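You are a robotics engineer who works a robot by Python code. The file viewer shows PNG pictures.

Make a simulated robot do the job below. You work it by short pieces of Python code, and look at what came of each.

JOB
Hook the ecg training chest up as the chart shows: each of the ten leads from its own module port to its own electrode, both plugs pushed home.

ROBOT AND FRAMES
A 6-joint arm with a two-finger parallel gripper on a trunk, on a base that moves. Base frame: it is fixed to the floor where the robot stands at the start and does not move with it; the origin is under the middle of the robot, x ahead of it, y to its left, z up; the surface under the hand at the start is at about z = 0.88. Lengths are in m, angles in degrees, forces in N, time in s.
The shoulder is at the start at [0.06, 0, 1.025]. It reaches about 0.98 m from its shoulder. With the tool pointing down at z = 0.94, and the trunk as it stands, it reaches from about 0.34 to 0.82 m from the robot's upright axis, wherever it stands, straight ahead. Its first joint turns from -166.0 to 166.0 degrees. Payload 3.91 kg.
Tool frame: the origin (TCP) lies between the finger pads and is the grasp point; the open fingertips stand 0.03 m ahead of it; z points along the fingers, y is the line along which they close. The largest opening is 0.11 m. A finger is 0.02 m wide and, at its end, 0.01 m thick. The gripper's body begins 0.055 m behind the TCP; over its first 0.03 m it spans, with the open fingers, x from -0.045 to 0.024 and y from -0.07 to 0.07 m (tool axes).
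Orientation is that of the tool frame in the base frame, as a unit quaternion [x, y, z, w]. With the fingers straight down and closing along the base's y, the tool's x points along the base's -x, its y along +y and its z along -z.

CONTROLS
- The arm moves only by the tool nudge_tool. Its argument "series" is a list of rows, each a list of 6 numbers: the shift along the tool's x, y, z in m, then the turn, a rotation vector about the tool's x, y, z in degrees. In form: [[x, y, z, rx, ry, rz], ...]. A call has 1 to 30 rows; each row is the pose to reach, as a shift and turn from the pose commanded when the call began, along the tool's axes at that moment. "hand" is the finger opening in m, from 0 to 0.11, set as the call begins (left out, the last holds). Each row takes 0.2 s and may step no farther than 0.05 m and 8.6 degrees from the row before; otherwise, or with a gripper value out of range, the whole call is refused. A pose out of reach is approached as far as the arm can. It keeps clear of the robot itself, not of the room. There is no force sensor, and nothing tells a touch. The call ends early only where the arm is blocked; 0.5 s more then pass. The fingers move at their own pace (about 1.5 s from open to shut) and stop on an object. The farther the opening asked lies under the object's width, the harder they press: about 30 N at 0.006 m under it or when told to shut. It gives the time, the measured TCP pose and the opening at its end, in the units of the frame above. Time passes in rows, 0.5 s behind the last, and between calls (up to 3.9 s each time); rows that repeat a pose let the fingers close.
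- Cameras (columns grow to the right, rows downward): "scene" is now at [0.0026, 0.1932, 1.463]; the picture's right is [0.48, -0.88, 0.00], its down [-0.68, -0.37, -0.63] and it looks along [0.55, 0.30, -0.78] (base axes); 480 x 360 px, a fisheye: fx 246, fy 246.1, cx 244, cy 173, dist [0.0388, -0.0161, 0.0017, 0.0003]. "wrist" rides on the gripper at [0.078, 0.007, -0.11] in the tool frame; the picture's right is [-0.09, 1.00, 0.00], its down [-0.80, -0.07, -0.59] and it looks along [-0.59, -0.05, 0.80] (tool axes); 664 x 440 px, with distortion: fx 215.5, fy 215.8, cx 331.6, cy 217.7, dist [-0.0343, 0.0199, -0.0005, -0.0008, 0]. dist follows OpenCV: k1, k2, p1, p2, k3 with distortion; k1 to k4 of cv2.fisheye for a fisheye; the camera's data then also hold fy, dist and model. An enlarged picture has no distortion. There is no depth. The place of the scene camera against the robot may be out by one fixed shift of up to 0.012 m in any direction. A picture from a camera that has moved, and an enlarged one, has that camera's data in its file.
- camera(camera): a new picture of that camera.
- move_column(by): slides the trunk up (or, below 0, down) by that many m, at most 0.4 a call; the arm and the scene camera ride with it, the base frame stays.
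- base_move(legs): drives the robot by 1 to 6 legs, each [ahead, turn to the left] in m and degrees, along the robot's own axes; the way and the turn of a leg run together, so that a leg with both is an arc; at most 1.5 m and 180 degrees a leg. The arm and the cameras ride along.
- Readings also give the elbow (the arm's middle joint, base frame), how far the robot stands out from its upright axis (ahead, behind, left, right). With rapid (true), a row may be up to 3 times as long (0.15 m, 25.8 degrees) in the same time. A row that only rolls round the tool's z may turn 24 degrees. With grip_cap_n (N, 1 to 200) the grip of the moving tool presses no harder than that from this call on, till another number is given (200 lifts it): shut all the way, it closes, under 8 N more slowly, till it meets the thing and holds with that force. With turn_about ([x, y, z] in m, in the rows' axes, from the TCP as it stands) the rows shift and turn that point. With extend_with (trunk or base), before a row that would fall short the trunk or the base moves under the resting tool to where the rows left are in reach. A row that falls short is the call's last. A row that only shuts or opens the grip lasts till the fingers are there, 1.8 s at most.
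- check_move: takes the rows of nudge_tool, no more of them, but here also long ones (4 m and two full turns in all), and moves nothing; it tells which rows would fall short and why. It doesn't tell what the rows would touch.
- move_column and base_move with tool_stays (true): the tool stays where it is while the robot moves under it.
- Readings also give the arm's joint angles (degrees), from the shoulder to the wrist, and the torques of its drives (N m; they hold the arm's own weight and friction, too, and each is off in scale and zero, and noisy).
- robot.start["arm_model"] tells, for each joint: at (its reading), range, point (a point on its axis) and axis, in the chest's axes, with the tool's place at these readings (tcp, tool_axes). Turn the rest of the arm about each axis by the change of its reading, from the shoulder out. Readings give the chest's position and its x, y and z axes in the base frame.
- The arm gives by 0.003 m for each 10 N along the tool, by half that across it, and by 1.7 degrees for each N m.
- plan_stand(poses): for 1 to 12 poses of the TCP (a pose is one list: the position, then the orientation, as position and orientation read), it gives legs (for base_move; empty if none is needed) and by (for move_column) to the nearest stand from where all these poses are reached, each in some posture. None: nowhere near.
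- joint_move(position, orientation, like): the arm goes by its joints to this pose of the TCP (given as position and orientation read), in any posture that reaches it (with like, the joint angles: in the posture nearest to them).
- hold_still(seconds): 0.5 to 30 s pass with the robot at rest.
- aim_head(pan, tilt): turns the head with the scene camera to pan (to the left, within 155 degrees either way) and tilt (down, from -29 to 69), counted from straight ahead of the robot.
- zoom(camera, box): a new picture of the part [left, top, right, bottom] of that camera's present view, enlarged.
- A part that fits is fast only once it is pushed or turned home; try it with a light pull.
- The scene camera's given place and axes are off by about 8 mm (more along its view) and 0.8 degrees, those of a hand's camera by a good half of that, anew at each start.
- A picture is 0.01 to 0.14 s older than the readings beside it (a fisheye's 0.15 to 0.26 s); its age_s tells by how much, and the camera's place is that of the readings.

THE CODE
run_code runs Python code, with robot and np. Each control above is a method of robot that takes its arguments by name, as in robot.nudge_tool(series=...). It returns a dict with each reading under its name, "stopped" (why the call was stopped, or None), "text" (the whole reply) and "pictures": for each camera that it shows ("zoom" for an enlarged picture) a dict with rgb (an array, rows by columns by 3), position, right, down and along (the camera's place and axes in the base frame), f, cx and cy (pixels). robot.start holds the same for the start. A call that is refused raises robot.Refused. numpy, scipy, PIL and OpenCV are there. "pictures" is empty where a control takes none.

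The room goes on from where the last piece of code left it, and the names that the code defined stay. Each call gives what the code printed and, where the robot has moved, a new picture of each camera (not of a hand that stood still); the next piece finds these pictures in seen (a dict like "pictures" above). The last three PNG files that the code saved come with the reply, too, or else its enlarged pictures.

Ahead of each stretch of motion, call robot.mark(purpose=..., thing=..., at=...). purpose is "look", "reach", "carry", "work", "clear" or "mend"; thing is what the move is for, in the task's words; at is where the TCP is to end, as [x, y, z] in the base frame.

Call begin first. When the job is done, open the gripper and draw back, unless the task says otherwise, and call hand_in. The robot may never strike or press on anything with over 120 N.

Request:
begin()

```text
The code runs in /workdir/runs/start0.
time: 0.0
position: [0.3829, 0.1647, 1.1384]
orientation: [0.0, 1.0, 0.0, 0.0]
opening: 0.1099
joint angles: [-27.0, -5.3, 0.0, 114.2, 0.0, 71.2, 27.0]
joint torques: [0.6, -9.45, 0.05, -8.14, 0.12, 0.01, -0.04]
elbow: [0.062, 0.0022, 1.4263]
trunk travel left (down, up): [-0.45, 0.16]
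robot x, y, heading: [-0.0015, 0.0008, -0.1]
stands out: [0.435, 0.26, 0.275, 0.263]
chest position: [0.0012, -0.0008, 1.0244]
chest axes: [[1.0, 0.0, 0.0], [0.0, 1.0, 0.0], [0.0, 0.0, 1.0]]
head pan, tilt: [28.6, 51.1]
at 0 s; pictures: scene, wrist
```

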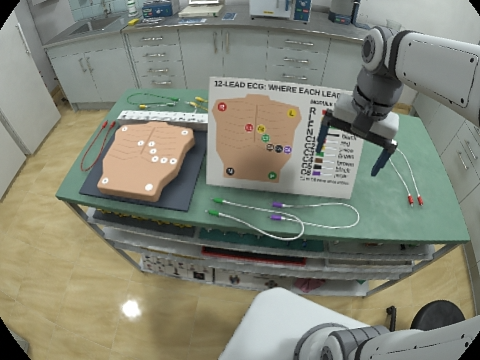

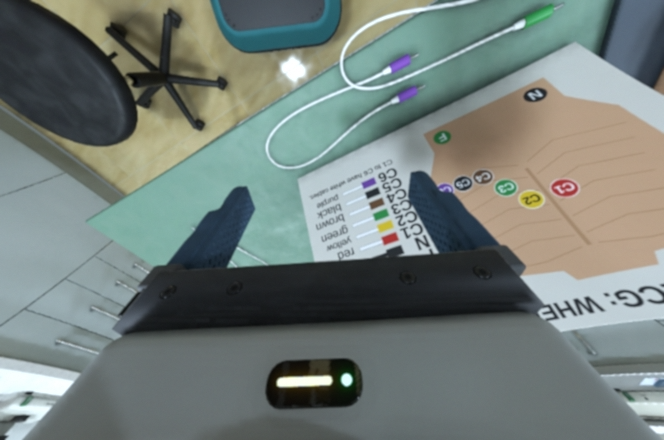

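```python
import json
s=robot.start
for k,v in s.items():
    if k!='pictures': print(k, v if k!='text' else '')
for c,p in s['pictures'].items():
    print(c,{k:(v if k!='rgb' else v.shape) for k,v in p.items()})
r=robot.zoom(camera='scene',box=[200,70,360,200])
r=robot.zoom(camera='scene',box=[70,85,230,215])
print({k:(v if k!='rgb' else v.shape) for k,v in r['pictures']['zoom'].items()})
r=robot.zoom(camera='scene',box=[290,120,480,260])
```

```text
stopped None
text 
time 0.0
position [0.3829, 0.1647, 1.1384]
orientation [0.0, 1.0, 0.0, 0.0]
opening 0.1099
joint angles [-27.0, -5.3, 0.0, 114.2, 0.0, 71.2, 27.0]
joint torques [0.6, -9.45, 0.05, -8.14, 0.12, 0.01, -0.04]
elbow [0.062, 0.0022, 1.4263]
trunk travel left (down, up) [-0.45, 0.16]
robot x, y, heading [-0.0015, 0.0008, -0.1]
stands out [0.435, 0.26, 0.275, 0.263]
chest position [0.0012, -0.0008, 1.0244]
chest axes [[1.0, 0.0, 0.0], [0.0, 1.0, 0.0], [0.0, 0.0, 1.0]]
head pan, tilt [28.6, 51.1]
arm_model {'at': [-27.01, -5.35, 0.0, 114.18, 0.0, 71.17, 27.01], 'range': [[-164.0, 164.0], [-84.0, 118.0], [0.0, 0.0], [2.0, 147.0], [-164.0, 164.0], [-115.0, 115.0], [-172.0, 172.0]], 'point': [[0.06, 0.0, -0.1598], [0.06, 0.0, 0.0002], [0.05, -0.0051, 0.1196], [0.0603, 0.0001, 0.4019], [0.171, 0.0565, 0.3995], [0.3832, 0.1647, 0.3183], [0.3832, 0.1647, 0.2483]], 'axis': [[0.0, 0.0, -1.0], [-0.4541, 0.891, 0.0], [0.0, 0.0, 0.0], [-0.4541, 0.891, 0.0], [0.8433, 0.4298, -0.3227], [-0.4541, 0.8909, -0.0001], [0.0, -0.0001, -1.0]], 'slides': [False, False, False, False, False, False, False], 'tcp': [0.3832, 0.1647, 0.1133], 'tool_axes': [[-1.0, 0.0, 0.0], [0.0, 1.0, -0.0001], [0.0, -0.0001, -1.0]]}
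scene {'position': array([0.0026, 0.1932, 1.463 ]), 'right': array([ 0.4792, -0.8777,  0.    ]), 'down': array([-0.6831, -0.3729, -0.628 ]), 'along': array([ 0.5512,  0.3009, -0.7782]), 'f': 246.0, 'cx': 244.0, 'cy': 173.0, 'fy': 246.1, 'dist': array([ 0.0388, -0.0161,  0.0017,  0.0003]), 'model': 'fisheye', 'age_s': 0.244, 'rgb': (360, 480, 3)}
wrist {'position': array([0.3053, 0.171 , 1.2481]), 'right': array([8.850e-02, 9.961e-01, 4.000e-04]), 'down': array([ 0.8009, -0.0714,  0.5946]), 'along': array([ 0.5922, -0.0523, -0.804 ]), 'f': 215.5, 'cx': 331.6, 'cy': 217.7, 'fy': 215.8, 'dist': array([-0.0343,  0.0199, -0.0005, -0.0008,  0.    ]), 'model': 'radial', 'age_s': 0.023, 'rgb': (440, 664, 3)}
{'position': array([0.0026, 0.1932, 1.463 ]), 'right': array([ 0.4792, -0.8777,  0.    ]), 'down': array([-0.6831, -0.3729, -0.628 ]), 'along': array([ 0.5512,  0.3009, -0.7782]), 'f': 583.0, 'cx': 513.1, 'cy': 309.9, 'age_s': 0.244, 'rgb': (480, 480, 3)}
at 0 s; pictures: 002_zoom.png, 003_zoom.png, 004_zoom.png
```

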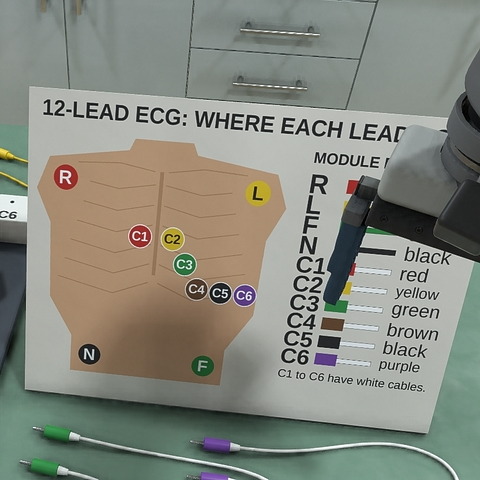

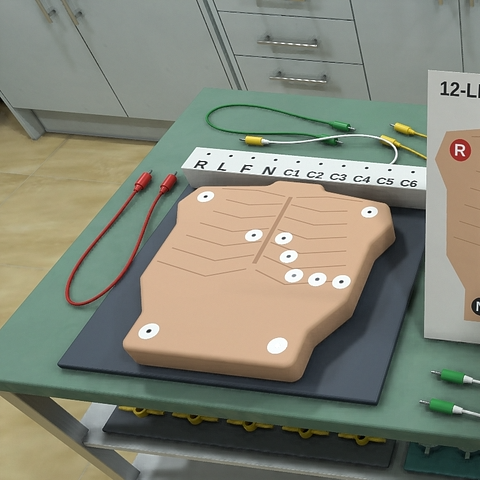

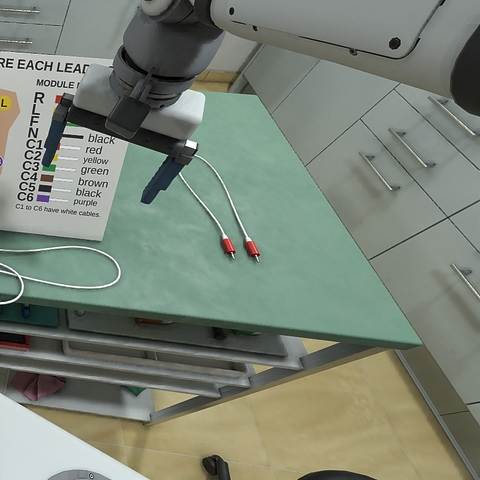

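```python
r=robot.zoom(camera='scene',box=[110,85,220,135])
r=robot.zoom(camera='scene',box=[195,180,305,250])
r=robot.zoom(camera='scene',box=[90,110,210,210])
import os; print(os.listdir('.'))
print([m for m in dir(robot) if not m.startswith('_')])
```

```text
['now.json', '.link', '.new', '.mark', '.shown', 'printed.txt', 'pics']
['Refused', 'start']
at 0 s; pictures: 005_zoom.png, 006_zoom.png, 007_zoom.png
```

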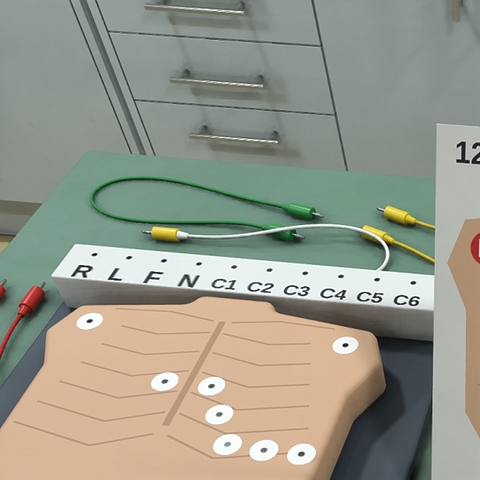

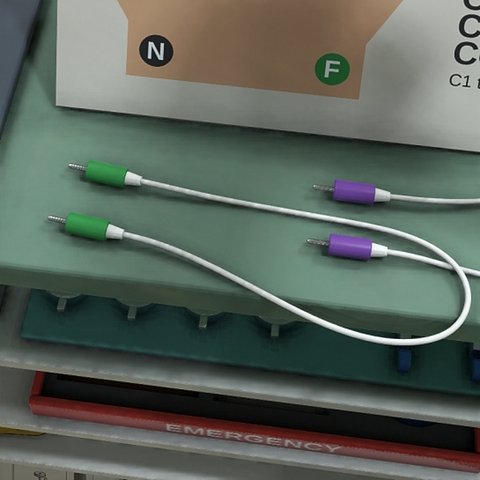

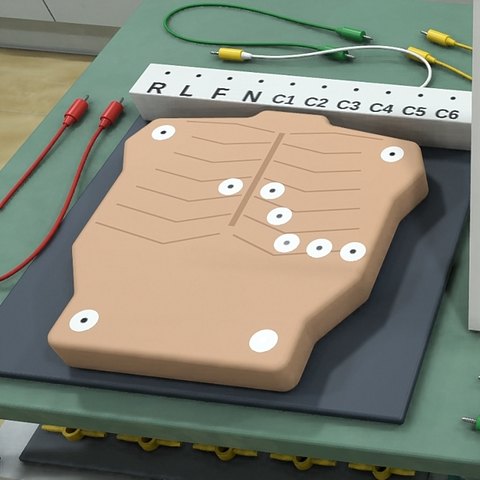

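```python
import cv2
from PIL import Image, ImageDraw
from scipy.spatial.transform import Rotation as Rot
np.set_printoptions(precision=4,suppress=True,linewidth=150)
def camR(p): return np.stack([p['right'],p['down'],p['along']],1)
def Kof(p): return np.array([[p['f'],0,p['cx']],[0,p.get('fy',p['f']),p['cy']],[0,0,1.]])
def rays(p,uv):
    uv=np.array(uv,float).reshape(-1,1,2)
    m=p.get('model')
    if m=='fisheye': n=cv2.fisheye.undistortPoints(uv,Kof(p),np.array(p['dist'],float))
    elif m=='radial': n=cv2.undistortPointsIter(uv,Kof(p),np.array(p['dist'],float),None,None,(3,100,1e-9))
    else: n=cv2.undistortPoints(uv,Kof(p),None)
    n=n.reshape(-1,2); d=np.c_[n,np.ones(len(n))]@camR(p).T
    return d/np.linalg.norm(d,axis=1,keepdims=True)
def onz(p,uv,z):
    d=rays(p,uv); o=np.array(p['position']); return o+d*((z-o[2])/d[:,2])[:,None]
def proj(p,X):
    X=np.array(X,float).reshape(-1,3); c=(X-p['position'])@camR(p)
    m=p.get('model')
    if m=='fisheye':
        rr=np.hypot(c[:,0],c[:,1]); th=np.arctan2(rr,c[:,2]); k=p['dist']
        td=th*(1+k[0]*th**2+k[1]*th**4+k[2]*th**6+k[3]*th**8); n=c[:,:2]*(td/np.maximum(rr,1e-12))[:,None]
    else:
        n=c[:,:2]/c[:,2:]
        if m=='radial':
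            k1,k2,p1,p2,k3=p['dist']; r2=(n**2).sum(1); x,y=n.T; g=1+k1*r2+k2*r2**2+k3*r2**3
            n=np.c_[x*g+2*p1*x*y+p2*(r2+2*x*x), y*g+p1*(r2+2*y*y)+2*p2*x*y]
    return n*[p['f'],p.get('fy',p['f'])]+[p['cx'],p['cy']]
def ortho(p,x0,x1,y0,y1,z,res=0.002,name=None,grid=0.1):
    xs=np.arange(x1,x0,-res); ys=np.arange(y1,y0,-res)
    Xg,Yg=np.meshgrid(xs,ys,indexing='ij')
    P=np.stack([Xg,Yg,np.full_like(Xg,z)],-1).reshape(-1,3)
    uv=proj(p,P).reshape(len(xs),len(ys),2).astype(np.float32)
    im=cv2.remap(p['rgb'],uv[...,0],uv[...,1],cv2.INTER_CUBIC)
    if grid:
        for x in np.arange(np.ceil(x0/grid)*grid,x1,grid):
            v=int((x1-x)/res); cv2.line(im,(0,v),(8,v),(255,255,0),1); cv2.putText(im,'%.2f'%x,(9,v+4),0,0.35,(255,255,0),1)
            for y in np.arange(np.ceil(y0/grid)*grid,y1,grid):
                cv2.circle(im,(int((y1-y)/res),v),1,(255,0,255),-1)
        for y in np.arange(np.ceil(y0/grid)*grid,y1,grid):
            u=int((y1-y)/res); cv2.line(im,(u,0),(u,8),(255,255,0),1); cv2.putText(im,'%.2f'%y,(u-12,20),0,0.35,(255,255,0),1)
    if name: Image.fromarray(im).save(name)
    return im
S0=robot.start['pictures']['scene']
ortho(S0,-0.1,1.5,-0.5,1.4,0.88,res=0.002,name='o.png')
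print(onz(S0,[[56,196],[469,240],[125,90],[417,116],[206,184],[350,198]],0.88))
```

```text
[[ 0.0188  0.9344  0.88  ]
 [ 0.5216 -0.3656  0.88  ]
 [ 0.5945  1.1802  0.88  ]
 [ 1.1126 -0.1344  0.88  ]
 [ 0.3249  0.4973  0.88  ]
 [ 0.4828  0.0959  0.88  ]]
at 0 s; pictures: o.png
```

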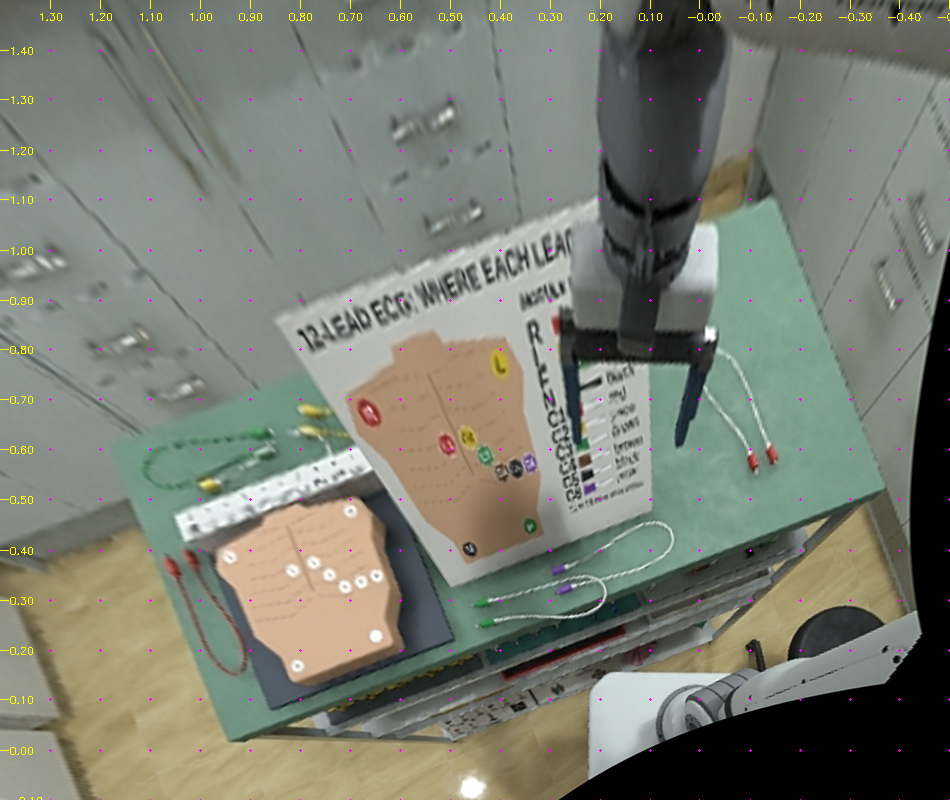

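```python
import time
ang=np.arctan2(0.5216-0.0188,0.9344+0.3656); print(np.degrees(ang))
U=np.array([np.cos(ang),np.sin(ang),0]); V=np.array([-np.sin(ang),np.cos(ang),0]); Z=np.array([0,0,1.])
TB=np.stack([U,V,Z],1)
def t2b(p): return np.array(p,float)@TB.T
def b2t(p): return np.array(p,float)@TB
def orthoT(p,x0,x1,y0,y1,z,res=0.002,name=None,grid=0.1):
    q=dict(p)
    for k in ['position','right','down','along']: q[k]=b2t(p[k])
    return ortho(q,x0,x1,y0,y1,z,res,name,grid)
orthoT(S0,-0.6,2.8,-1.8,2.8,0.0,res=0.005,name='floor.png',grid=0.5)
print(b2t(onz(S0,[[56,196],[469,240],[125,90],[417,116],[206,184],[350,198]],0.88)))
# chart top-left
d=b2t(rays(S0,[[209,77]]))[0]; o=b2t(S0['position'])
vv=b2t(onz(S0,[[206,184]],0.88))[0,1]
print('chart top', o+d*(vv-o[1])/d[1])
r=robot.zoom(camera='wrist',box=[360,30,470,130]); ZW=r['pictures']['zoom']
print({k:(v if k!='rgb' else v.shape) for k,v in ZW.items()})
Image.fromarray(ZW['rgb']).save('zw.png')
r=robot.zoom(camera='scene',box=[300,20,430,190]); Image.fromarray(r['pictures']['zoom']['rgb']).save('zg.png')
```

```text
21.14493679705188
[[ 0.3546  0.8647  0.88  ]
 [ 0.3546 -0.5291  0.88  ]
 [ 0.9802  0.8863  0.88  ]
 [ 0.9892 -0.5267  0.88  ]
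 [ 0.4824  0.3467  0.88  ]
 [ 0.4849 -0.0847  0.88  ]]
chart top [0.6381 0.3467 1.1433]
{'position': array([0.3053, 0.171 , 1.2481]), 'right': array([0.0885, 0.9961, 0.0004]), 'down': array([ 0.8009, -0.0714,  0.5946]), 'along': array([ 0.5922, -0.0523, -0.804 ]), 'f': 930.6, 'cx': -33.5, 'cy': 820.6, 'age_s': 0.023, 'rgb': (441, 664, 3)}
at 0 s; pictures: floor.png, zw.png, zg.png
```

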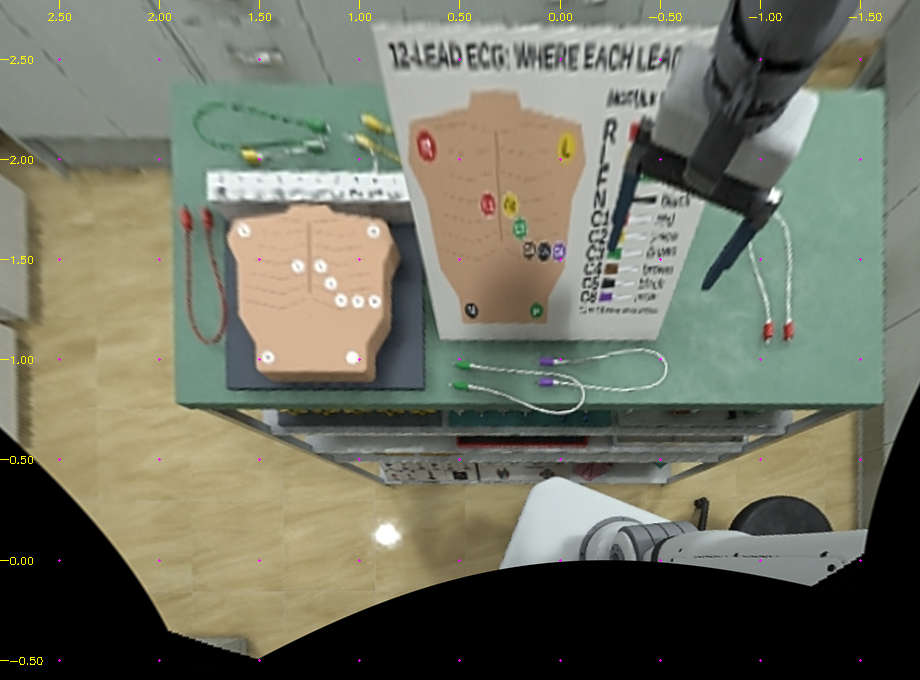

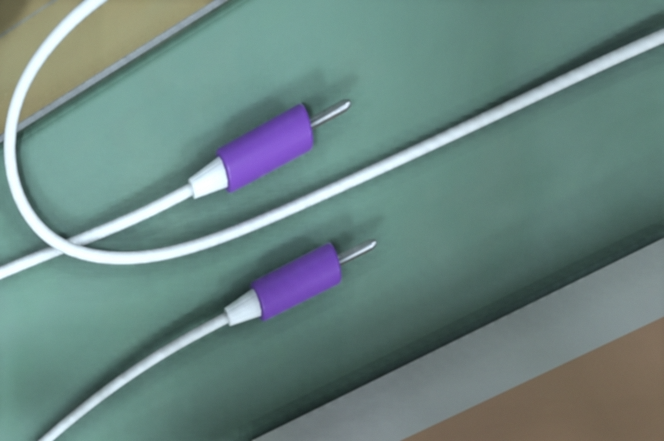

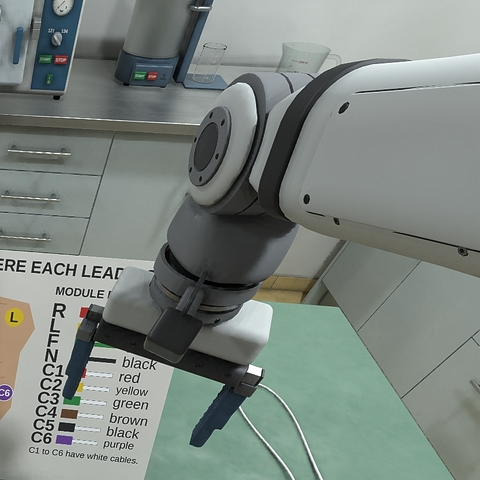

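```python
P=onz(ZW,[[351,102],[308,122],[224,169],[191,188],[302,104],[315,147]],0.887); print(b2t(P))
print(np.linalg.norm(np.diff(P[:4],axis=0),axis=1))
def raydist(p,uv1,uv2,z):
    d=rays(p,[uv1,uv2]); X=onz(p,[(np.array(uv1)+uv2)/2],z)[0]; return np.arccos(d[0]@d[1])*np.linalg.norm(X-p['position'])
print('dia',raydist(ZW,[257,127],[277,167],0.887))
orthoT(S0,0.3,1.05,-0.6,0.95,0.884,res=0.0014,name='o.png')
r=robot.zoom(camera='scene',box=[90,110,210,210]); ZC=r['pictures']['zoom']
el={'R':(163,132),'L':(392,154),'C1':(231,187),'C2':(272,190),'C3':(279,216),'C4':(286,243),'C5':(319,248),'C6':(353,251),'N':(84,320),'F':(263,341)}
for k,v in el.items(): print(k,b2t(onz(ZC,[v],0.93))[0])
print(b2t(onz(ZC,[(168,73),(198,76),(229,78),(260,81),(291,84),(323,87),(355,90),(388,93),(420,96),(454,99)],0.93)))
```

```text
[[0.3919 0.1588 0.887 ]
 [0.391  0.1457 0.887 ]
 [0.391  0.1188 0.887 ]
 [0.3912 0.1078 0.887 ]
 [0.3858 0.1452 0.887 ]
 [0.3982 0.1462 0.887 ]]
[0.0131 0.0269 0.011 ]
dia 0.012920655212071598
R [0.6448 0.6875 0.93  ]
L [0.6429 0.4517 0.93  ]
C1 [0.5785 0.5882 0.93  ]
C2 [0.5797 0.5486 0.93  ]
C3 [0.5482 0.5296 0.93  ]
C4 [0.5172 0.5113 0.93  ]
C5 [0.5153 0.4804 0.93  ]
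C6 [0.5158 0.4496 0.93  ]
N [0.4141 0.6439 0.93  ]
F [0.4131 0.4909 0.93  ]
[[0.737  0.7265 0.93  ]
 [0.7362 0.6923 0.93  ]
 [0.7372 0.6581 0.93  ]
 [0.7365 0.6233 0.93  ]
 [0.7359 0.5888 0.93  ]
 [0.7353 0.5536 0.93  ]
 [0.7348 0.5185 0.93  ]
 [0.7345 0.4828 0.93  ]
 [0.734  0.4483 0.93  ]
 [0.7337 0.412  0.93  ]]
at 0 s; pictures: o.png
```

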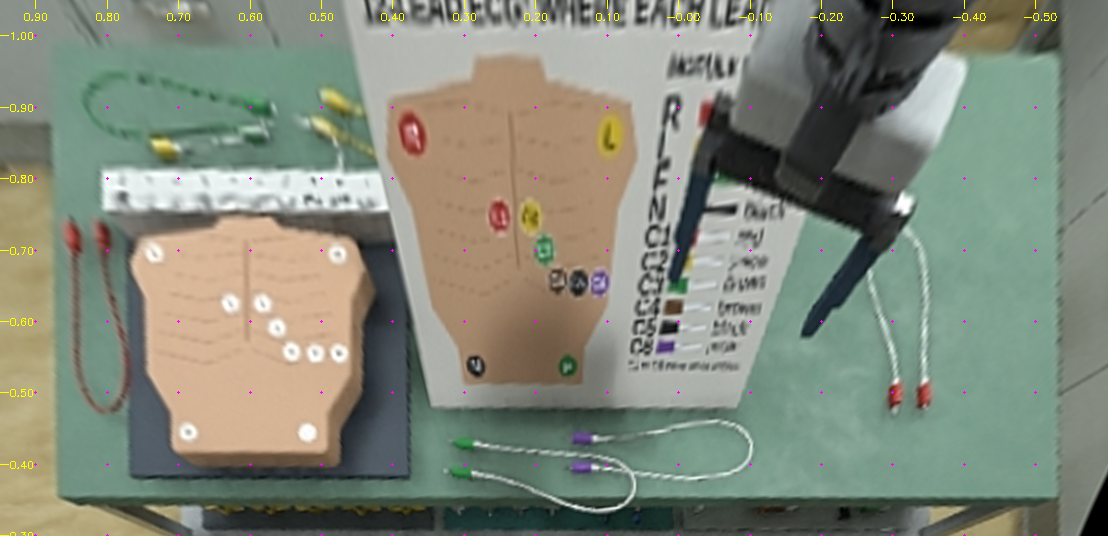

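```python
import pickle
def zoom(cam,box,name=None):
    p=robot.zoom(camera=cam,box=[float(b) for b in box])['pictures']['zoom']
    if name: Image.fromarray(p['rgb']).save(name)
    return p
DB={}
DB['s0_mod1']=zoom('scene',[110,90,170,150]); DB['s0_mod2']=zoom('scene',[155,90,215,150])
DB['s0_ch1']=zoom('scene',[130,120,200,190]); DB['s0_ch2']=zoom('scene',[95,140,165,210])
DB['s0_c3']=zoom('scene',[200,180,270,250]); DB['s0_c6']=zoom('scene',[260,180,330,250],'a.png')
DB['w0_c3']=zoom('wrist',[420,0,590,112],'b.png'); DB['w0_c6']=ZW
DB['w0_f1']=zoom('wrist',[140,160,300,290]); DB['w0_f2']=zoom('wrist',[380,150,540,280],'c.png')
DB['s0_grip']=zoom('scene',[310,90,400,180])
```

```text
at 0 s; pictures: a.png, b.png, c.png
```

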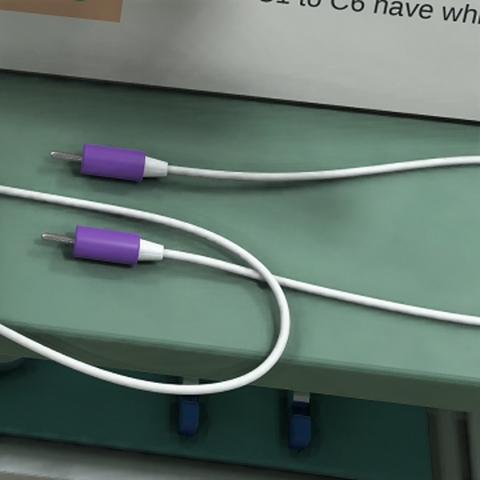

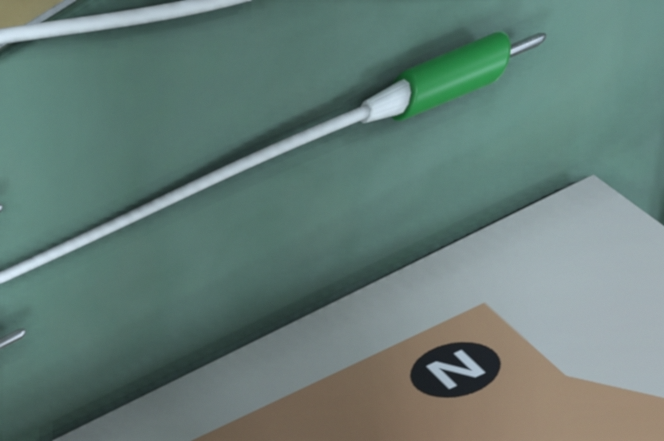

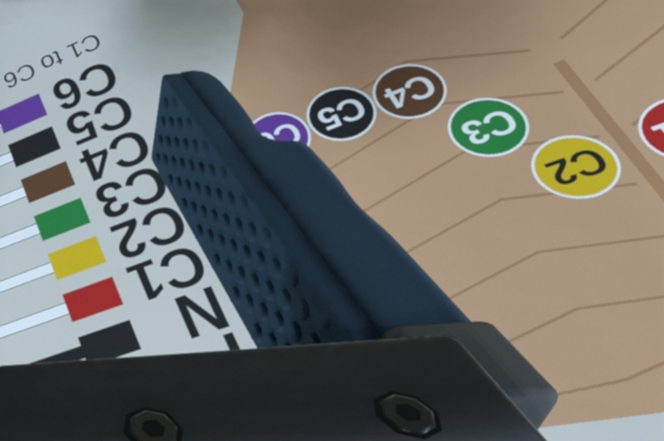

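```python
def pose(r): return np.array(r['position'],float), Rot.from_quat(r['orientation']).as_matrix()
def totool(p,pos,R):
    q=dict(p); q['position']=(np.array(p['position'])-pos)@R
    for k in ['right','down','along']: q[k]=np.array(p[k])@R
    return q
p0,R0=pose(robot.start)
q=totool(DB['w0_f2'],p0,R0); print(q['position'],q['right'],q['down'],q['along'])
def ony(q,uv,y):
    d=rays(q,uv); o=q['position']; return o+d*((y-o[1])/d[:,1])[:,None]
print(ony(q,[(163,76),(153,152),(183,74),(255,345),(372,338)],0.055))
q1=totool(DB['w0_f1'],p0,R0)
Image.fromarray(DB['w0_f1']['rgb']).save('a.png'); Image.fromarray(DB['s0_grip']['rgb']).save('b.png')
AM=robot.start['arm_model']
at=np.array(AM['at']); PT=np.array(AM['point']); AX=np.array(AM['axis']); RG=np.array(AM['range'])
def fk(qj):
    R=np.eye(3); t=np.zeros(3); pts=[]
    for i in range(7):
        pts.append(R@PT[i]+t)
        if i==2: continue
        a=AX[i]/np.linalg.norm(AX[i]); Ri=Rot.from_rotvec(a*np.radians(qj[i]-at[i])).as_matrix()
        t=R@(PT[i]-Ri@PT[i])+t; R=R@Ri
    return R@np.array(AM['tcp'])+t, R@np.array(AM['tool_axes']).T, np.array(pts)
print(fk([0,0,0,0,0,0,0])); print(fk([0,90,0,2,0,0,0])); print(fk([0,90,0,20,0,0,0])[2][5])
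```

```text
[ 0.0776  0.0063 -0.1097] [-0.0885  0.9961 -0.0004] [-0.8009 -0.0714 -0.5946] [-0.5922 -0.0523  0.804 ]
[[ 0.0107  0.055   0.0271]
 [-0.007   0.055   0.0266]
 [ 0.0159  0.055   0.0167]
 [-0.0087  0.055  -0.0298]
 [ 0.0143  0.055  -0.0512]]
(array([0.0599, 0.    , 0.9751]), array([[ 1.    ,  0.0002,  0.    ],
       [-0.0002,  1.    ,  0.    ],
       [-0.    , -0.    ,  1.    ]]), array([[ 0.06  ,  0.    , -0.1598],
       [ 0.06  ,  0.    ,  0.0002],
       [ 0.06  , -0.    ,  0.1201],
       [ 0.0978, -0.    ,  0.4001],
       [ 0.0599, -0.0001,  0.5185],
       [ 0.0599, -0.    ,  0.7701],
       [ 0.0599, -0.    ,  0.8401]]))
(array([ 1.0359, -0.0001, -0.0198]), array([[-0.0349,  0.    ,  0.9994],
       [-0.0001,  1.    , -0.0001],
       [-0.9994, -0.0001, -0.0349]]), array([[ 0.06  ,  0.    , -0.1598],
       [ 0.06  ,  0.    ,  0.0002],
       [ 0.1799, -0.    ,  0.0002],
       [ 0.4599, -0.0001, -0.0376],
       [ 0.5795, -0.0001, -0.0039],
       [ 0.831 , -0.0001, -0.0126],
       [ 0.901 , -0.0001, -0.0151]]))
[ 0.8206 -0.0001 -0.1285]
at 0 s; pictures: a.png, b.png
```

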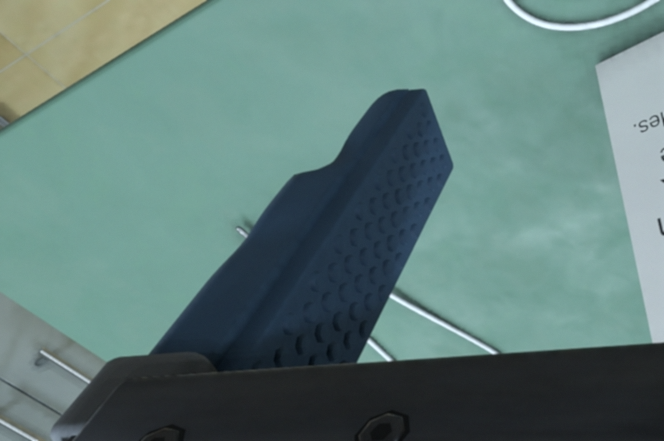

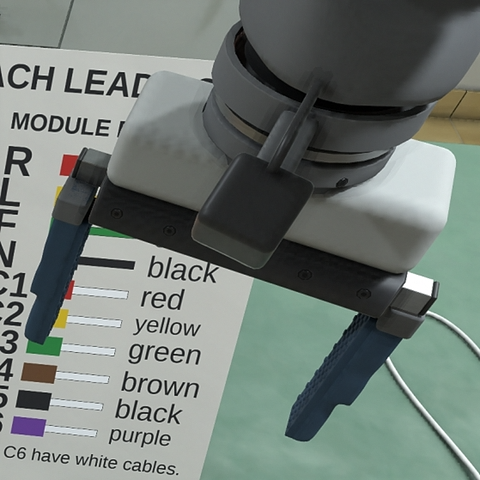

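```python
W0=robot.start['pictures']['wrist']
zb=zoom('wrist',[190,0,400,140],'a.png')
for z in [0.0,0.15,0.3]:
    print(z,onz(W0,[(240,51),(320,43),(341,20),(213,10)],z))
zs=zoom('scene',[120,200,360,360],'b.png')
# analytic-ish IK
from scipy.optimize import least_squares
L1=np.hypot(0.0378,0.3999); L2=np.hypot(0.0379,0.37); a1=np.arctan2(0.0378,0.3999); a2=np.arctan2(0.0379,0.37)
def ik(pos,R,base,zc):
    # base=(x,y,heading deg); zc chest height. returns list of solutions (deg)
    h=np.radians(base[2]); Rb=Rot.from_rotvec([0,0,h]).as_matrix()
    p=(np.array(pos)-[base[0],base[1],zc])@Rb; Rl=Rb.T@R
    w=p-0.205*Rl[:,2]-[0.06,0,0.0002]
    az=np.arctan2(w[1],w[0]); r=np.hypot(w[0],w[1]); D=np.hypot(r,w[2])
    c=(D*D-L1*L1-L2*L2)/(2*L1*L2)
    if abs(c)>1: return [],D
    b=np.arccos(c); q4=b+a1+a2
    q2=np.arctan2(r,w[2])-np.arctan2(L2*np.sin(b),L1+L2*np.cos(b))-a1
    R3=Rot.from_rotvec([0,0,az]).as_matrix()@Rot.from_rotvec([0,q2+q4,0]).as_matrix()
    e=Rot.from_matrix(R3.T@Rl).as_euler('ZYZ',degrees=True)
    wrap=lambda x:(x+180)%360-180
    sols=[np.array([-np.degrees(az),np.degrees(q2),0,np.degrees(q4),e[0],e[1],e[2]]),
          np.array([-np.degrees(az),np.degrees(q2),0,np.degrees(q4),wrap(e[0]+180),-e[1],wrap(e[2]+180)])]
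    return sols,D
print(ik(p0,R0,(0,0,0),1.025))
qq=[20,30,0,80,40,50,60]; P_,R_,_=fk(qq); print(ik(P_,R_,(0,0,0),0))
```

```text
0.0 [[ 0.234  -0.2467  0.    ]
 [ 0.2383  0.1251  0.    ]
 [ 0.1695  0.2251  0.    ]
 [ 0.0931 -0.3128  0.    ]]
0.15 [[ 0.2426 -0.1965  0.15  ]
 [ 0.2464  0.1306  0.15  ]
 [ 0.1858  0.2186  0.15  ]
 [ 0.1186 -0.2546  0.15  ]]
0.3 [[ 0.2511 -0.1463  0.3   ]
 [ 0.2544  0.1361  0.3   ]
 [ 0.2021  0.2121  0.3   ]
 [ 0.1441 -0.1965  0.3   ]]
([array([-27.0245,  -5.3952,   0.    , 114.2145,   0.    ,  71.1807,  27.0245]), array([ -27.0245,   -5.3952,    0.    ,  114.2145, -180.    ,  -71.1807, -152.9755])], np.float64(0.48232949318904406))
([array([20.0071, 30.0003,  0.    , 79.9962, 39.9959, 50.0082, 59.9942]), array([  20.0071,   30.0003,    0.    ,   79.9962, -140.0041,  -50.0082, -120.0058])], np.float64(0.6387425389662014))
at 0 s; pictures: a.png, b.png
```

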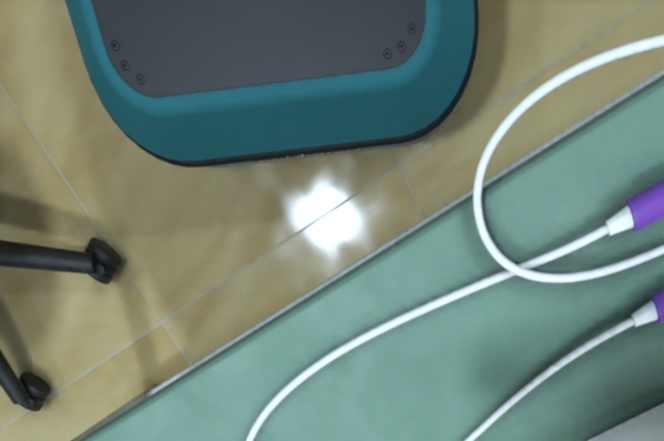

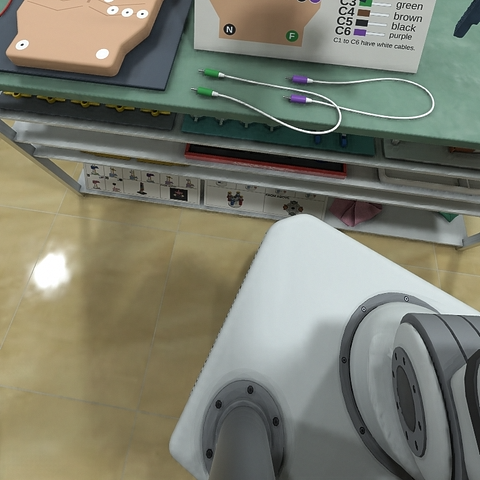

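```python
DB['w0_t1']=zoom('wrist',[190,165,300,238]); DB['w0_t2']=zoom('wrist',[365,150,475,223])
def crop(p,c,half=60,sc=5,gamma=0.6,ticks=20):
    im=p['rgb'] if isinstance(p,dict) else p
    x0,y0=int(round(c[0]))-half,int(round(c[1]))-half
    M=np.array([[sc,0,-x0*sc+(sc-1)/2],[0,sc,-y0*sc+(sc-1)/2]],float)
    o=cv2.warpAffine(im,M,(2*half*sc,2*half*sc),flags=cv2.INTER_CUBIC)
    o=(255*(o/255.)**gamma).astype(np.uint8)
    for x in range(int(np.ceil(x0/ticks))*ticks,x0+2*half,ticks):
        u=int((x-x0)*sc+(sc-1)/2); cv2.line(o,(u,0),(u,8),(255,255,0),1); cv2.putText(o,str(x),(u-12,20),0,0.4,(255,255,0),1)
        for y in range(int(np.ceil(y0/ticks))*ticks,y0+2*half,ticks):
            cv2.circle(o,(u,int((y-y0)*sc+(sc-1)/2)),1,(255,0,255),-1)
    for y in range(int(np.ceil(y0/ticks))*ticks,y0+2*half,ticks):
        v=int((y-y0)*sc+(sc-1)/2); cv2.line(o,(0,v),(8,v),(255,255,0),1); cv2.putText(o,str(y),(10,v+4),0,0.4,(255,255,0),1)
    return o
def save(im,name): Image.fromarray(im).save(name)
c1=proj(DB['w0_t1'],DB['w0_f1']['position']+rays(DB['w0_f1'],[(425,90),(453,166)]))
c2=proj(DB['w0_t2'],DB['w0_f2']['position']+rays(DB['w0_f2'],[(163,76),(153,152)]))
print(c1,c2,DB['w0_t1']['f'],DB['w0_t1']['rgb'].shape)
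save(np.hstack([crop(DB['w0_t1'],c1.mean(0),90,3),crop(DB['w0_t2'],c2.mean(0),90,3)]),'a.png')
```

```text
[[345.3781 130.2223]
 [395.2303 265.5465]] [[273.9891 135.8279]
 [256.2582 270.5948]] 1284.4 (441, 664, 3)
at 0 s; pictures: a.png
```

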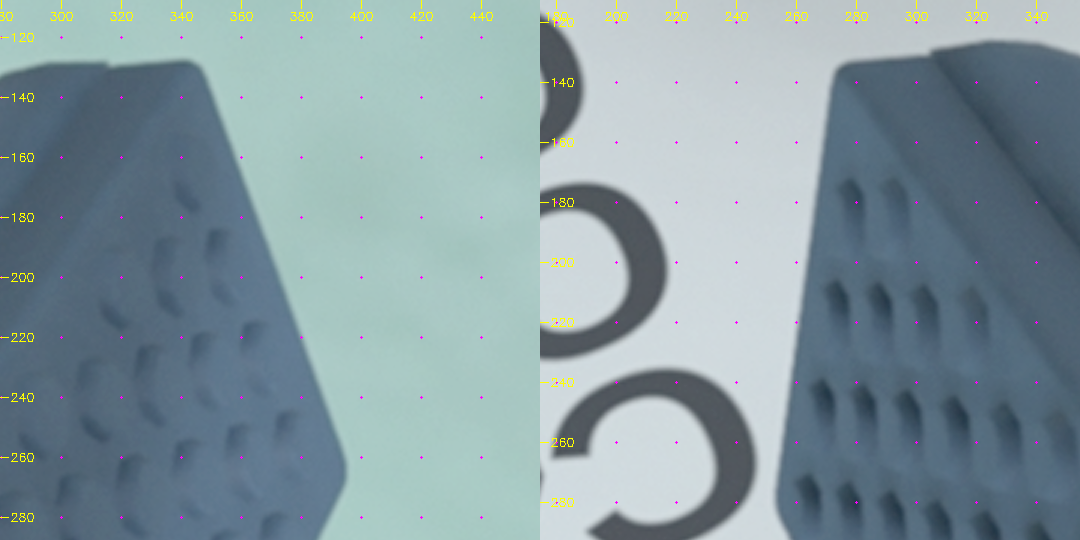

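```python
qa=totool(DB['w0_t1'],p0,R0); qb=totool(DB['w0_t2'],p0,R0)
for a,b in [((346,127.5),(273,133.5)),((396.5,266),(253,279))]:
    d1=rays(qa,[a])[0]; d2=rays(qb,[b])[0]
    st,res,_,_=np.linalg.lstsq(np.c_[-d1,d2],[0,0.1099,0],rcond=None)
    print(qa['position']+st[0]*d1, qa['position']+st[1]*d2, st)
r=robot.check_move(series=[[0,0,0.01,0,0,0]]); print(r['text'])
```

```text
[ 0.0134 -0.0572  0.0207] [0.014  0.0527 0.021 ] [0.1586 0.1526]
[-0.0056 -0.0571  0.0206] [-0.0047  0.0528  0.0211] [0.1671 0.1614]
every row is in reach
at 0 s; pictures: scene, wrist
```

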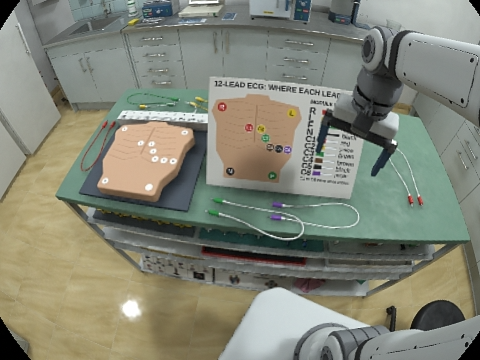

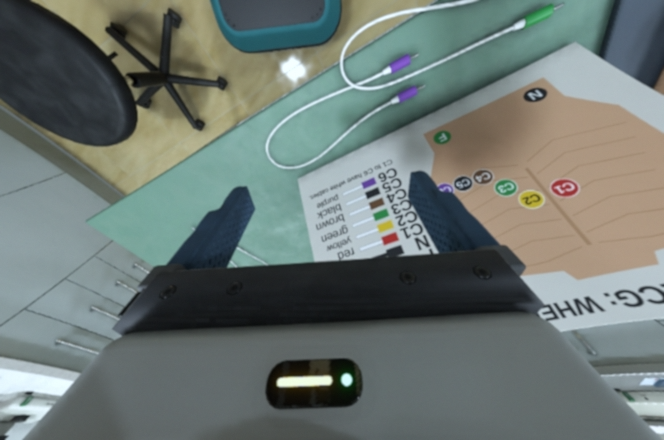

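```python
from scipy.spatial.transform import Slerp
def unit(v): v=np.array(v,float); return v/np.linalg.norm(v)
def azv(deg): return t2b([np.cos(np.radians(deg)),np.sin(np.radians(deg)),0])   # table-frame azimuth -> base vector
def Rad(a,d,th):
    a=unit(a); d=unit(np.array(d)-a*(a@d)); t=np.radians(th)
    z=np.cos(t)*a+np.sin(t)*d; x=np.sin(t)*a-np.cos(t)*d
    return np.stack([x,np.cross(z,x),z],1)
def Rpick(psi,th): return Rad(azv(psi),-Z,th)
def Rins(lam,th): return Rad(-Z,-azv(lam),th)
def Rgen(psi,tilt):  # tool +x toward psi; tilt>0: fingers point toward psi (pick), <0: insertion lean
    return Rad(azv(psi),-Z,90-tilt)
ST={'last':robot.start,'cmd':pose(robot.start)}
LOG=[]
def upd(r,cmd=None):
    ST['last']=r; ST['cmd']=cmd if cmd is not None else pose(r); LOG.append({k:v for k,v in r.items() if k not in('pictures','text')}); return r
def cur(): return pose(ST['last'])
def basep(): return ST['last']['robot x, y, heading']
def zch(): return ST['last']['chest position'][2]
def rang(Ra,Rb): return np.degrees(Rot.from_matrix(Ra.T@Rb).magnitude())
def densify(wps,blend=0.35,v=0.2,w=38):
    # wps: list of (p,R); returns dense list with cumulative time-cost, corners rounded
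    def lerp(A,B,t): return (A[0]+(B[0]-A[0])*t, A[1]@Rot.from_rotvec(Rot.from_matrix(A[1].T@B[1]).as_rotvec()*t).as_matrix())
    out=[wps[0]]; n=len(wps); N=24
    prev=wps[0]
    for i in range(1,n):
        if i<n-1 and blend>0:
            la=max(np.linalg.norm(wps[i][0]-wps[i-1][0])/v,rang(wps[i][1],wps[i-1][1])/w,1e-6); lb=max(np.linalg.norm(wps[i][0]-wps[i+1][0])/v,rang(wps[i][1],wps[i+1][1])/w,1e-6)
            m=min(la,lb)*blend
            A=lerp(wps[i],wps[i-1],min(0.5,max(m/la,0))); B=lerp(wps[i],wps[i+1],min(0.5,m/lb))
            out+= [lerp(prev,A,t) for t in np.linspace(0,1,N)[1:]]
            out+= [lerp(lerp(A,wps[i],t),lerp(wps[i],B,t),t) for t in np.linspace(0,1,N)[1:]]
            prev=B
        else:
            out+= [lerp(prev,wps[i],t) for t in np.linspace(0,1,N)[1:]]; prev=wps[i]
    c=np.r_[0,np.cumsum([max(np.linalg.norm(b[0]-a[0])/v,rang(a[1],b[1])/w,1e-9) for a,b in zip(out,out[1:])])]
    return out,c,lerp
def plan(wps,start=None,v=0.2,w=38,blend=0.35,ramp=0.5):
    start=start or cur()
    D,c,lerp=densify([start]+[(np.array(p,float),R) for p,R in wps],blend,v,w)
    T=c[-1]; ramp=min(ramp,max(T,1e-3)); n=max(1,int(np.ceil((T+ramp)/0.2)))
    tt=np.linspace(0,1,2001); TT=n*0.2; vel=np.minimum(1,np.minimum(tt,1-tt)*TT/ramp); s=np.cumsum(vel); s=(s-s[0])/(s[-1]-s[0])*T
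    P=[]
    for k in range(1,n+1):
        sk=np.interp(k/n,tt,s); j=min(np.searchsorted(c,sk,side='right')-1,len(D)-2)
        P.append(lerp(D[j],D[j+1],min(1,(sk-c[j])/(c[j+1]-c[j]))))
    return P
def rows_of(P,ref):
    return [[float(x) for x in np.r_[ref[1].T@(p-ref[0]),np.degrees(Rot.from_matrix(ref[1].T@R).as_rotvec())]] for p,R in P]
def ikpath(P,base=None,zc=None,q0=None,show=True):
    base=base if base is not None else basep(); zc=zc or zch(); q=np.array(q0 if q0 is not None else ST['last']['joint angles'],float); Q=[]; ok=True; Dm=0
    for p,R in P:
        sols,D=ik(p,R,base,zc); Dm=max(Dm,D)
        if not sols: ok=False; Q.append(np.full(7,np.nan)); continue
        sols=[q+((s-q+180)%360-180) for s in sols]
        q=min(sols,key=lambda s:np.abs(s-q).sum()); Q.append(q)
        if (q<RG[:,0]-1e-6).any() or (q>RG[:,1]+1e-6).any(): ok=False
    Q=np.array(Q)
    if show:
        ix=[0,1,3,4,5,6]
        print('rows',len(P),'ok',ok,'Dmax %.3f'%Dm,'end',Q[-1][ix].round(0),'min',np.nanmin(Q,0)[ix].round(0),'max',np.nanmax(Q,0)[ix].round(0),'step',np.nanmax(np.abs(np.diff(Q,axis=0))).round(1) if len(Q)>1 else 0)
    return ok,Q
def status(r=None):
    r=r or ST['last']; p,R=pose(r); c=ST['cmd']
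    print('t %.1f'%r['time'],'stop',r['stopped'],'tcpT',b2t(p),'err(mm,T)',(b2t(p-c[0])*1000).round(1),'rot err',np.degrees(b2t(Rot.from_matrix(R@c[1].T).as_rotvec())).round(2),'open',r['opening'],'zc',r['chest position'][2],'q',r['joint angles'],'tau',r['joint torques'])
def run(P,ref=None,hand=None,hold=0,**kw):
    ref=ref or ST['cmd']; P=list(P)+[P[-1]]*hold
    nch=int(np.ceil(len(P)/30)); sz=int(np.ceil(len(P)/nch))
    for i in range(0,len(P),sz):
        ch=P[i:i+sz]; a=dict(series=rows_of(ch,ref),**kw)
        if hand is not None and i==0: a['hand']=float(hand)
        r=robot.nudge_tool(**a); upd(r,ch[-1]); ref=ch[-1]
        if r['stopped']: print(r['text']); break
    status(); return r
def go(wps,hand=None,v=0.2,w=38,blend=0.35,ramp=0.5,hold=0,force=False,**kw):
    P=plan(wps,start=ST['cmd'],v=v,w=w,blend=blend,ramp=ramp)
    ok,Q=ikpath(P)
    if not ok and not force: raise Exception('IK path not ok')
    return run(P,hand=hand,hold=hold,**kw)
def mark(purpose,thing,at): robot.mark(purpose=purpose,thing=thing,at=[float(x) for x in at])
DB['s0_c1']=zoom('scene',[380,165,440,225],'a.png')
```

```text
at 0 s; pictures: a.png
```

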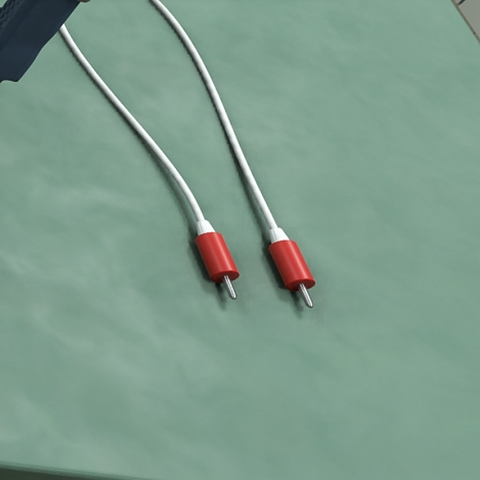

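```python
P=b2t(onz(DB['s0_c1'],[(234,298),(204,222),(311,307),(275,229)],0.8865)); print(P, np.degrees(np.arctan2(*(P[0]-P[1])[1::-1])),np.linalg.norm(P[0]-P[1]))
psi=np.degrees(np.arctan2(*(P[0]-P[1])[1::-1])); tipA=t2b(P[0])
TH=37
ZT=0.027; XW=0.0095
def grasp_pts(th,h=0.005,gap=0.004):
    t=np.radians(th); a=np.array([np.sin(t),0,np.cos(t)]); d=np.array([-np.cos(t),0,np.sin(t)])
    dd=d@[-XW,0,ZT]-h; aa=a@[XW,0,ZT]+gap
    return a,d,aa*a+dd*d   # axis, down, front-face centre in tool frame
a_t,d_t,F_t=grasp_pts(TH); print(F_t)
Rp=Rpick(psi,TH); Fw=tipA-0.0125*azv(psi); pg=Fw-Rp@F_t; print(b2t(pg))
via=(t2b([0.455,-0.23,1.08]),Rgen(psi-8,22))
ikpath(plan([via,(pg+[0,0,0.06],Rp),(pg,Rp)]))
mark('reach','C1 lead, first plug',pg)
r=go([via],hand=0.034)
```

```text
[[ 0.4664 -0.3016  0.8865]
 [ 0.5168 -0.3029  0.8865]
 [ 0.466  -0.3413  0.8865]
 [ 0.517  -0.3416  0.8865]] 178.45361534428812 0.050361672070773175
[0.0038 0.     0.0363]
[ 0.5102 -0.3028  0.9053]
rows 15 ok True Dmax 0.683 end [  4.  57.  68. -19. 105. -20.] min [-26.  -5.  67. -19.  72. -21.] max [  4.  57. 114.   1. 108.  25.] step 7.6
rows 9 ok True Dmax 0.580 end [  4.  20.  94.  -6.  87. -14.] min [-26.  -5.  94.  -6.  72. -14.] max [  4.  20. 114.   1.  87.  25.] step 7.4
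t 2.3 stop None tcpT [ 0.4528 -0.2295  1.081 ] err(mm,T) [-2.2  0.5  1. ] rot err [0.19 0.1  0.07] open 0.0339 zc 1.0244 q [3.9, 19.5, 0.0, 94.9, -5.8, 87.0, -14.3] tau [0.34, -19.56, 0.05, -7.51, -0.1, 0.36, 0.02]
at 2 s; pictures: scene, wrist
```

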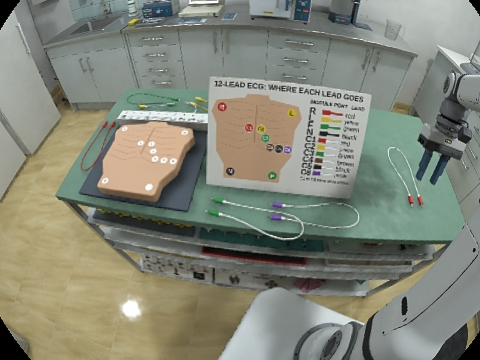

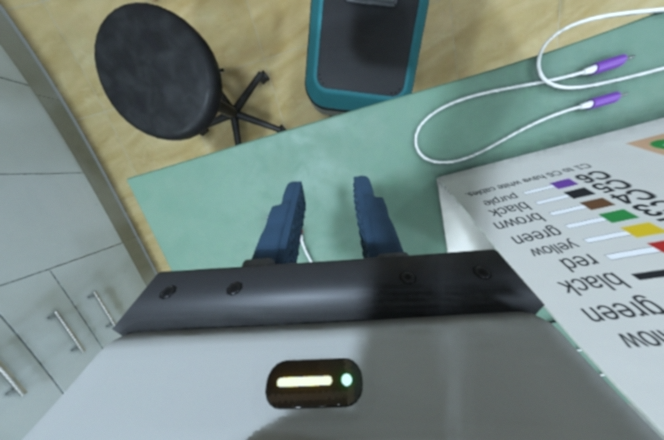

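```python
def snap(key,cam,box,name=None):
    p=zoom(cam,box,name); p['tool']=cur(); p['cam']=cam; p['open']=ST['last']['opening']; p['st']=LOG[-1] if LOG else None; DB[key]=p; return p
for k in list(DB):
    if 'tool' not in DB[k]: DB[k]['tool']=(p0,R0); DB[k]['cam']='wrist' if k[0]=='w' else 'scene'; DB[k]['open']=0.1099
snap('s1_chart','scene',[290,85,370,190],'a.png')
snap('w1_t','wrist',[275,160,385,233]); snap('w1_c6','wrist',[550,40,660,113]); snap('w1_cc','wrist',[400,130,510,203]); snap('w1_tc','wrist',[80,140,190,213]); snap('w1_ch','wrist',[530,160,660,246])
save(np.vstack([np.hstack([DB['w1_t']['rgb'],DB['w1_c6']['rgb']]),np.hstack([DB['w1_cc']['rgb'],DB['w1_ch']['rgb'][:441]])]) if DB['w1_ch']['rgb'].shape==DB['w1_t']['rgb'].shape else DB['w1_t']['rgb'],'b.png')
snap('s1_grip','scene',[410,110,480,190],'c.png')
q=totool(DB['w1_t'],*cur()); print(q['position'],q['right'],q['down'],q['along'],[DB[k]['rgb'].shape for k in DB if k[:2]=='w1'])
```

```text
[ 0.0779  0.0067 -0.1099] [-0.0871  0.9962  0.0015] [-0.8005 -0.0692 -0.5954] [-0.5929 -0.053   0.8035] [(441, 664, 3), (441, 664, 3), (441, 664, 3), (441, 664, 3), (441, 664, 3)]
at 2 s; pictures: a.png, b.png, c.png
```

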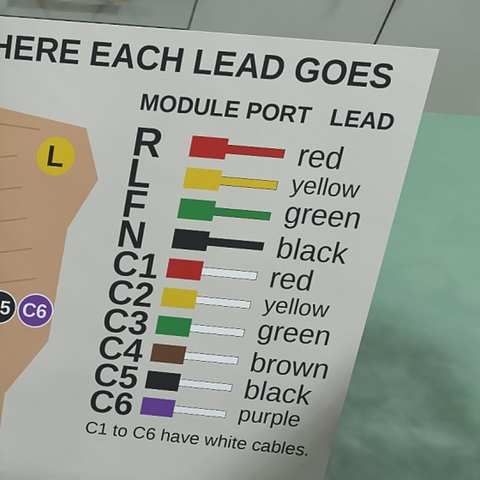

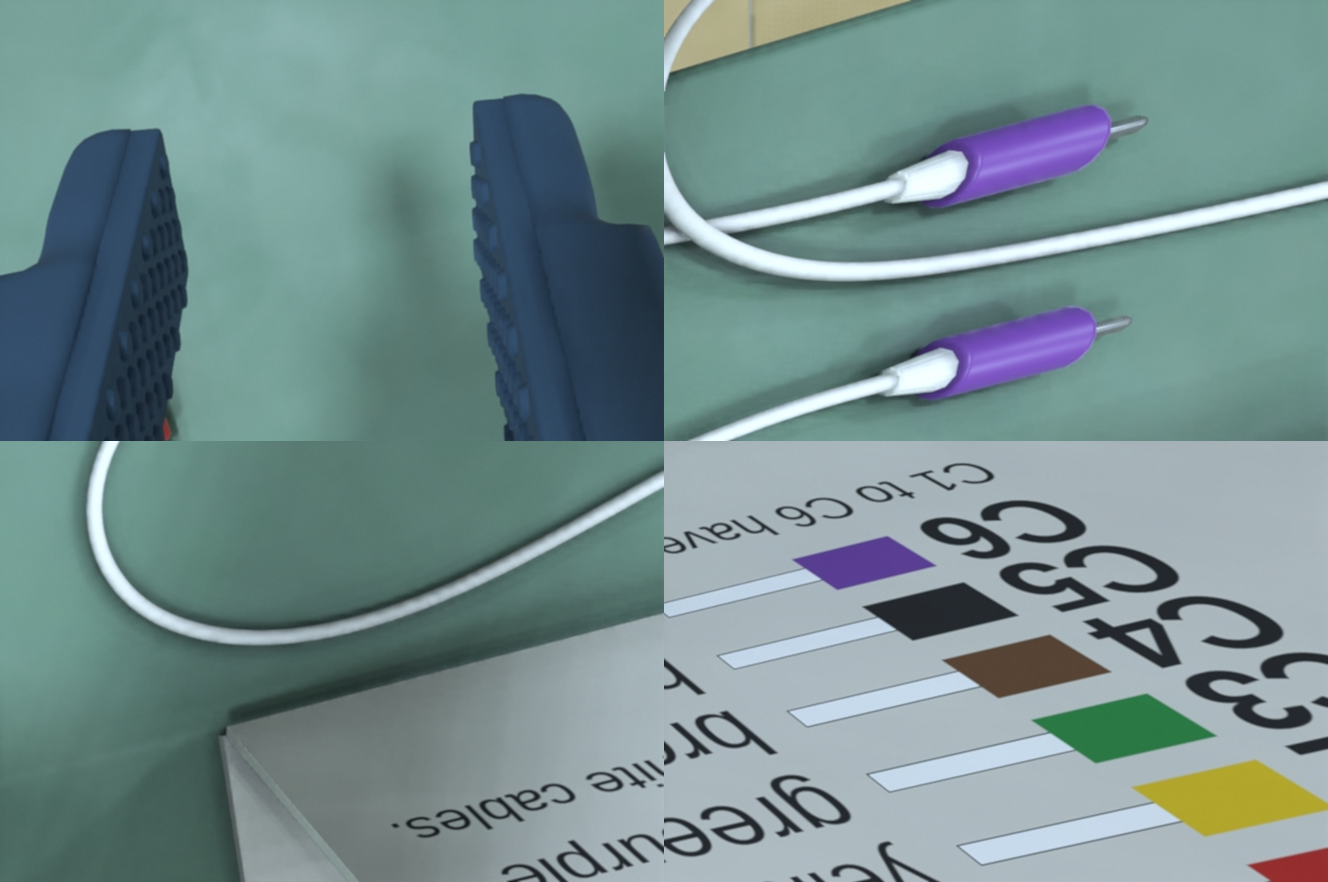

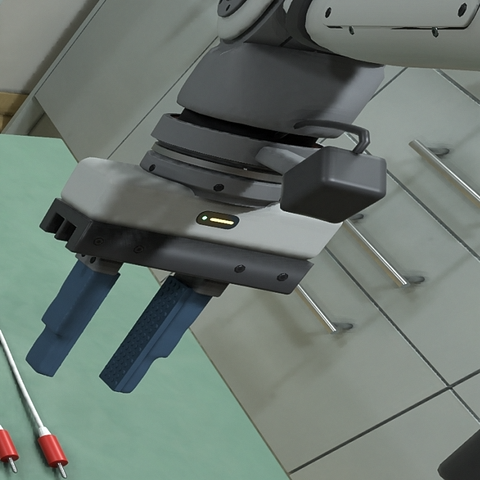

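```python
save(np.hstack([crop(DB['w1_t'],(160,135),40,6,ticks=10),crop(DB['w1_t'],(480,110),40,6,ticks=10)]),'a.png')
def camray(p,uv):
    q=dict(p); q['right'],q['down'],q['along']=np.eye(3); return rays(q,[uv])[0]
obs=[(camray(DB['w0_t1'],(346,127.5)),-1,0.1099),(camray(DB['w0_t2'],(273,133.5)),1,0.1099),(camray(DB['w1_t'],(161.5,127.5)),-1,0.0339),(camray(DB['w1_t'],(472.5,100.5)),1,0.0339)]
RC0=camR(totool(DB['w1_t'],*cur())); U_,_,Vt=np.linalg.svd(RC0+camR(totool(DB['w0_t1'],p0,R0))); RC0=U_@Vt; TC0=np.array([0.0778,0.0066,-0.1098])
def f(x):
    Rc=Rot.from_rotvec([x[4],0,x[5]]).as_matrix()@RC0; res=[]
    for d,s,o in obs:
        X=np.array([x[0],x[1]+s*(o/2+x[3]),x[2]]); c=Rc.T@(X-TC0); res+=list((c[:2]/c[2]-d[:2]/d[2])*1284)
    return res+[x[4]/0.008,x[5]/0.008]
sol=least_squares(f,[0.01,0,0.027,0,0,0]); print(sol.x,np.degrees(sol.x[4:]),sol.fun)
```

```text
[ 0.0133 -0.0013  0.022   0.0005 -0.0069  0.0037] [-0.3963  0.2138] [ 0.1956 -0.3089  0.1986 -0.0868 -0.2011  0.1801 -0.1933  0.2113 -0.8645  0.4665]
at 2 s; pictures: a.png
```

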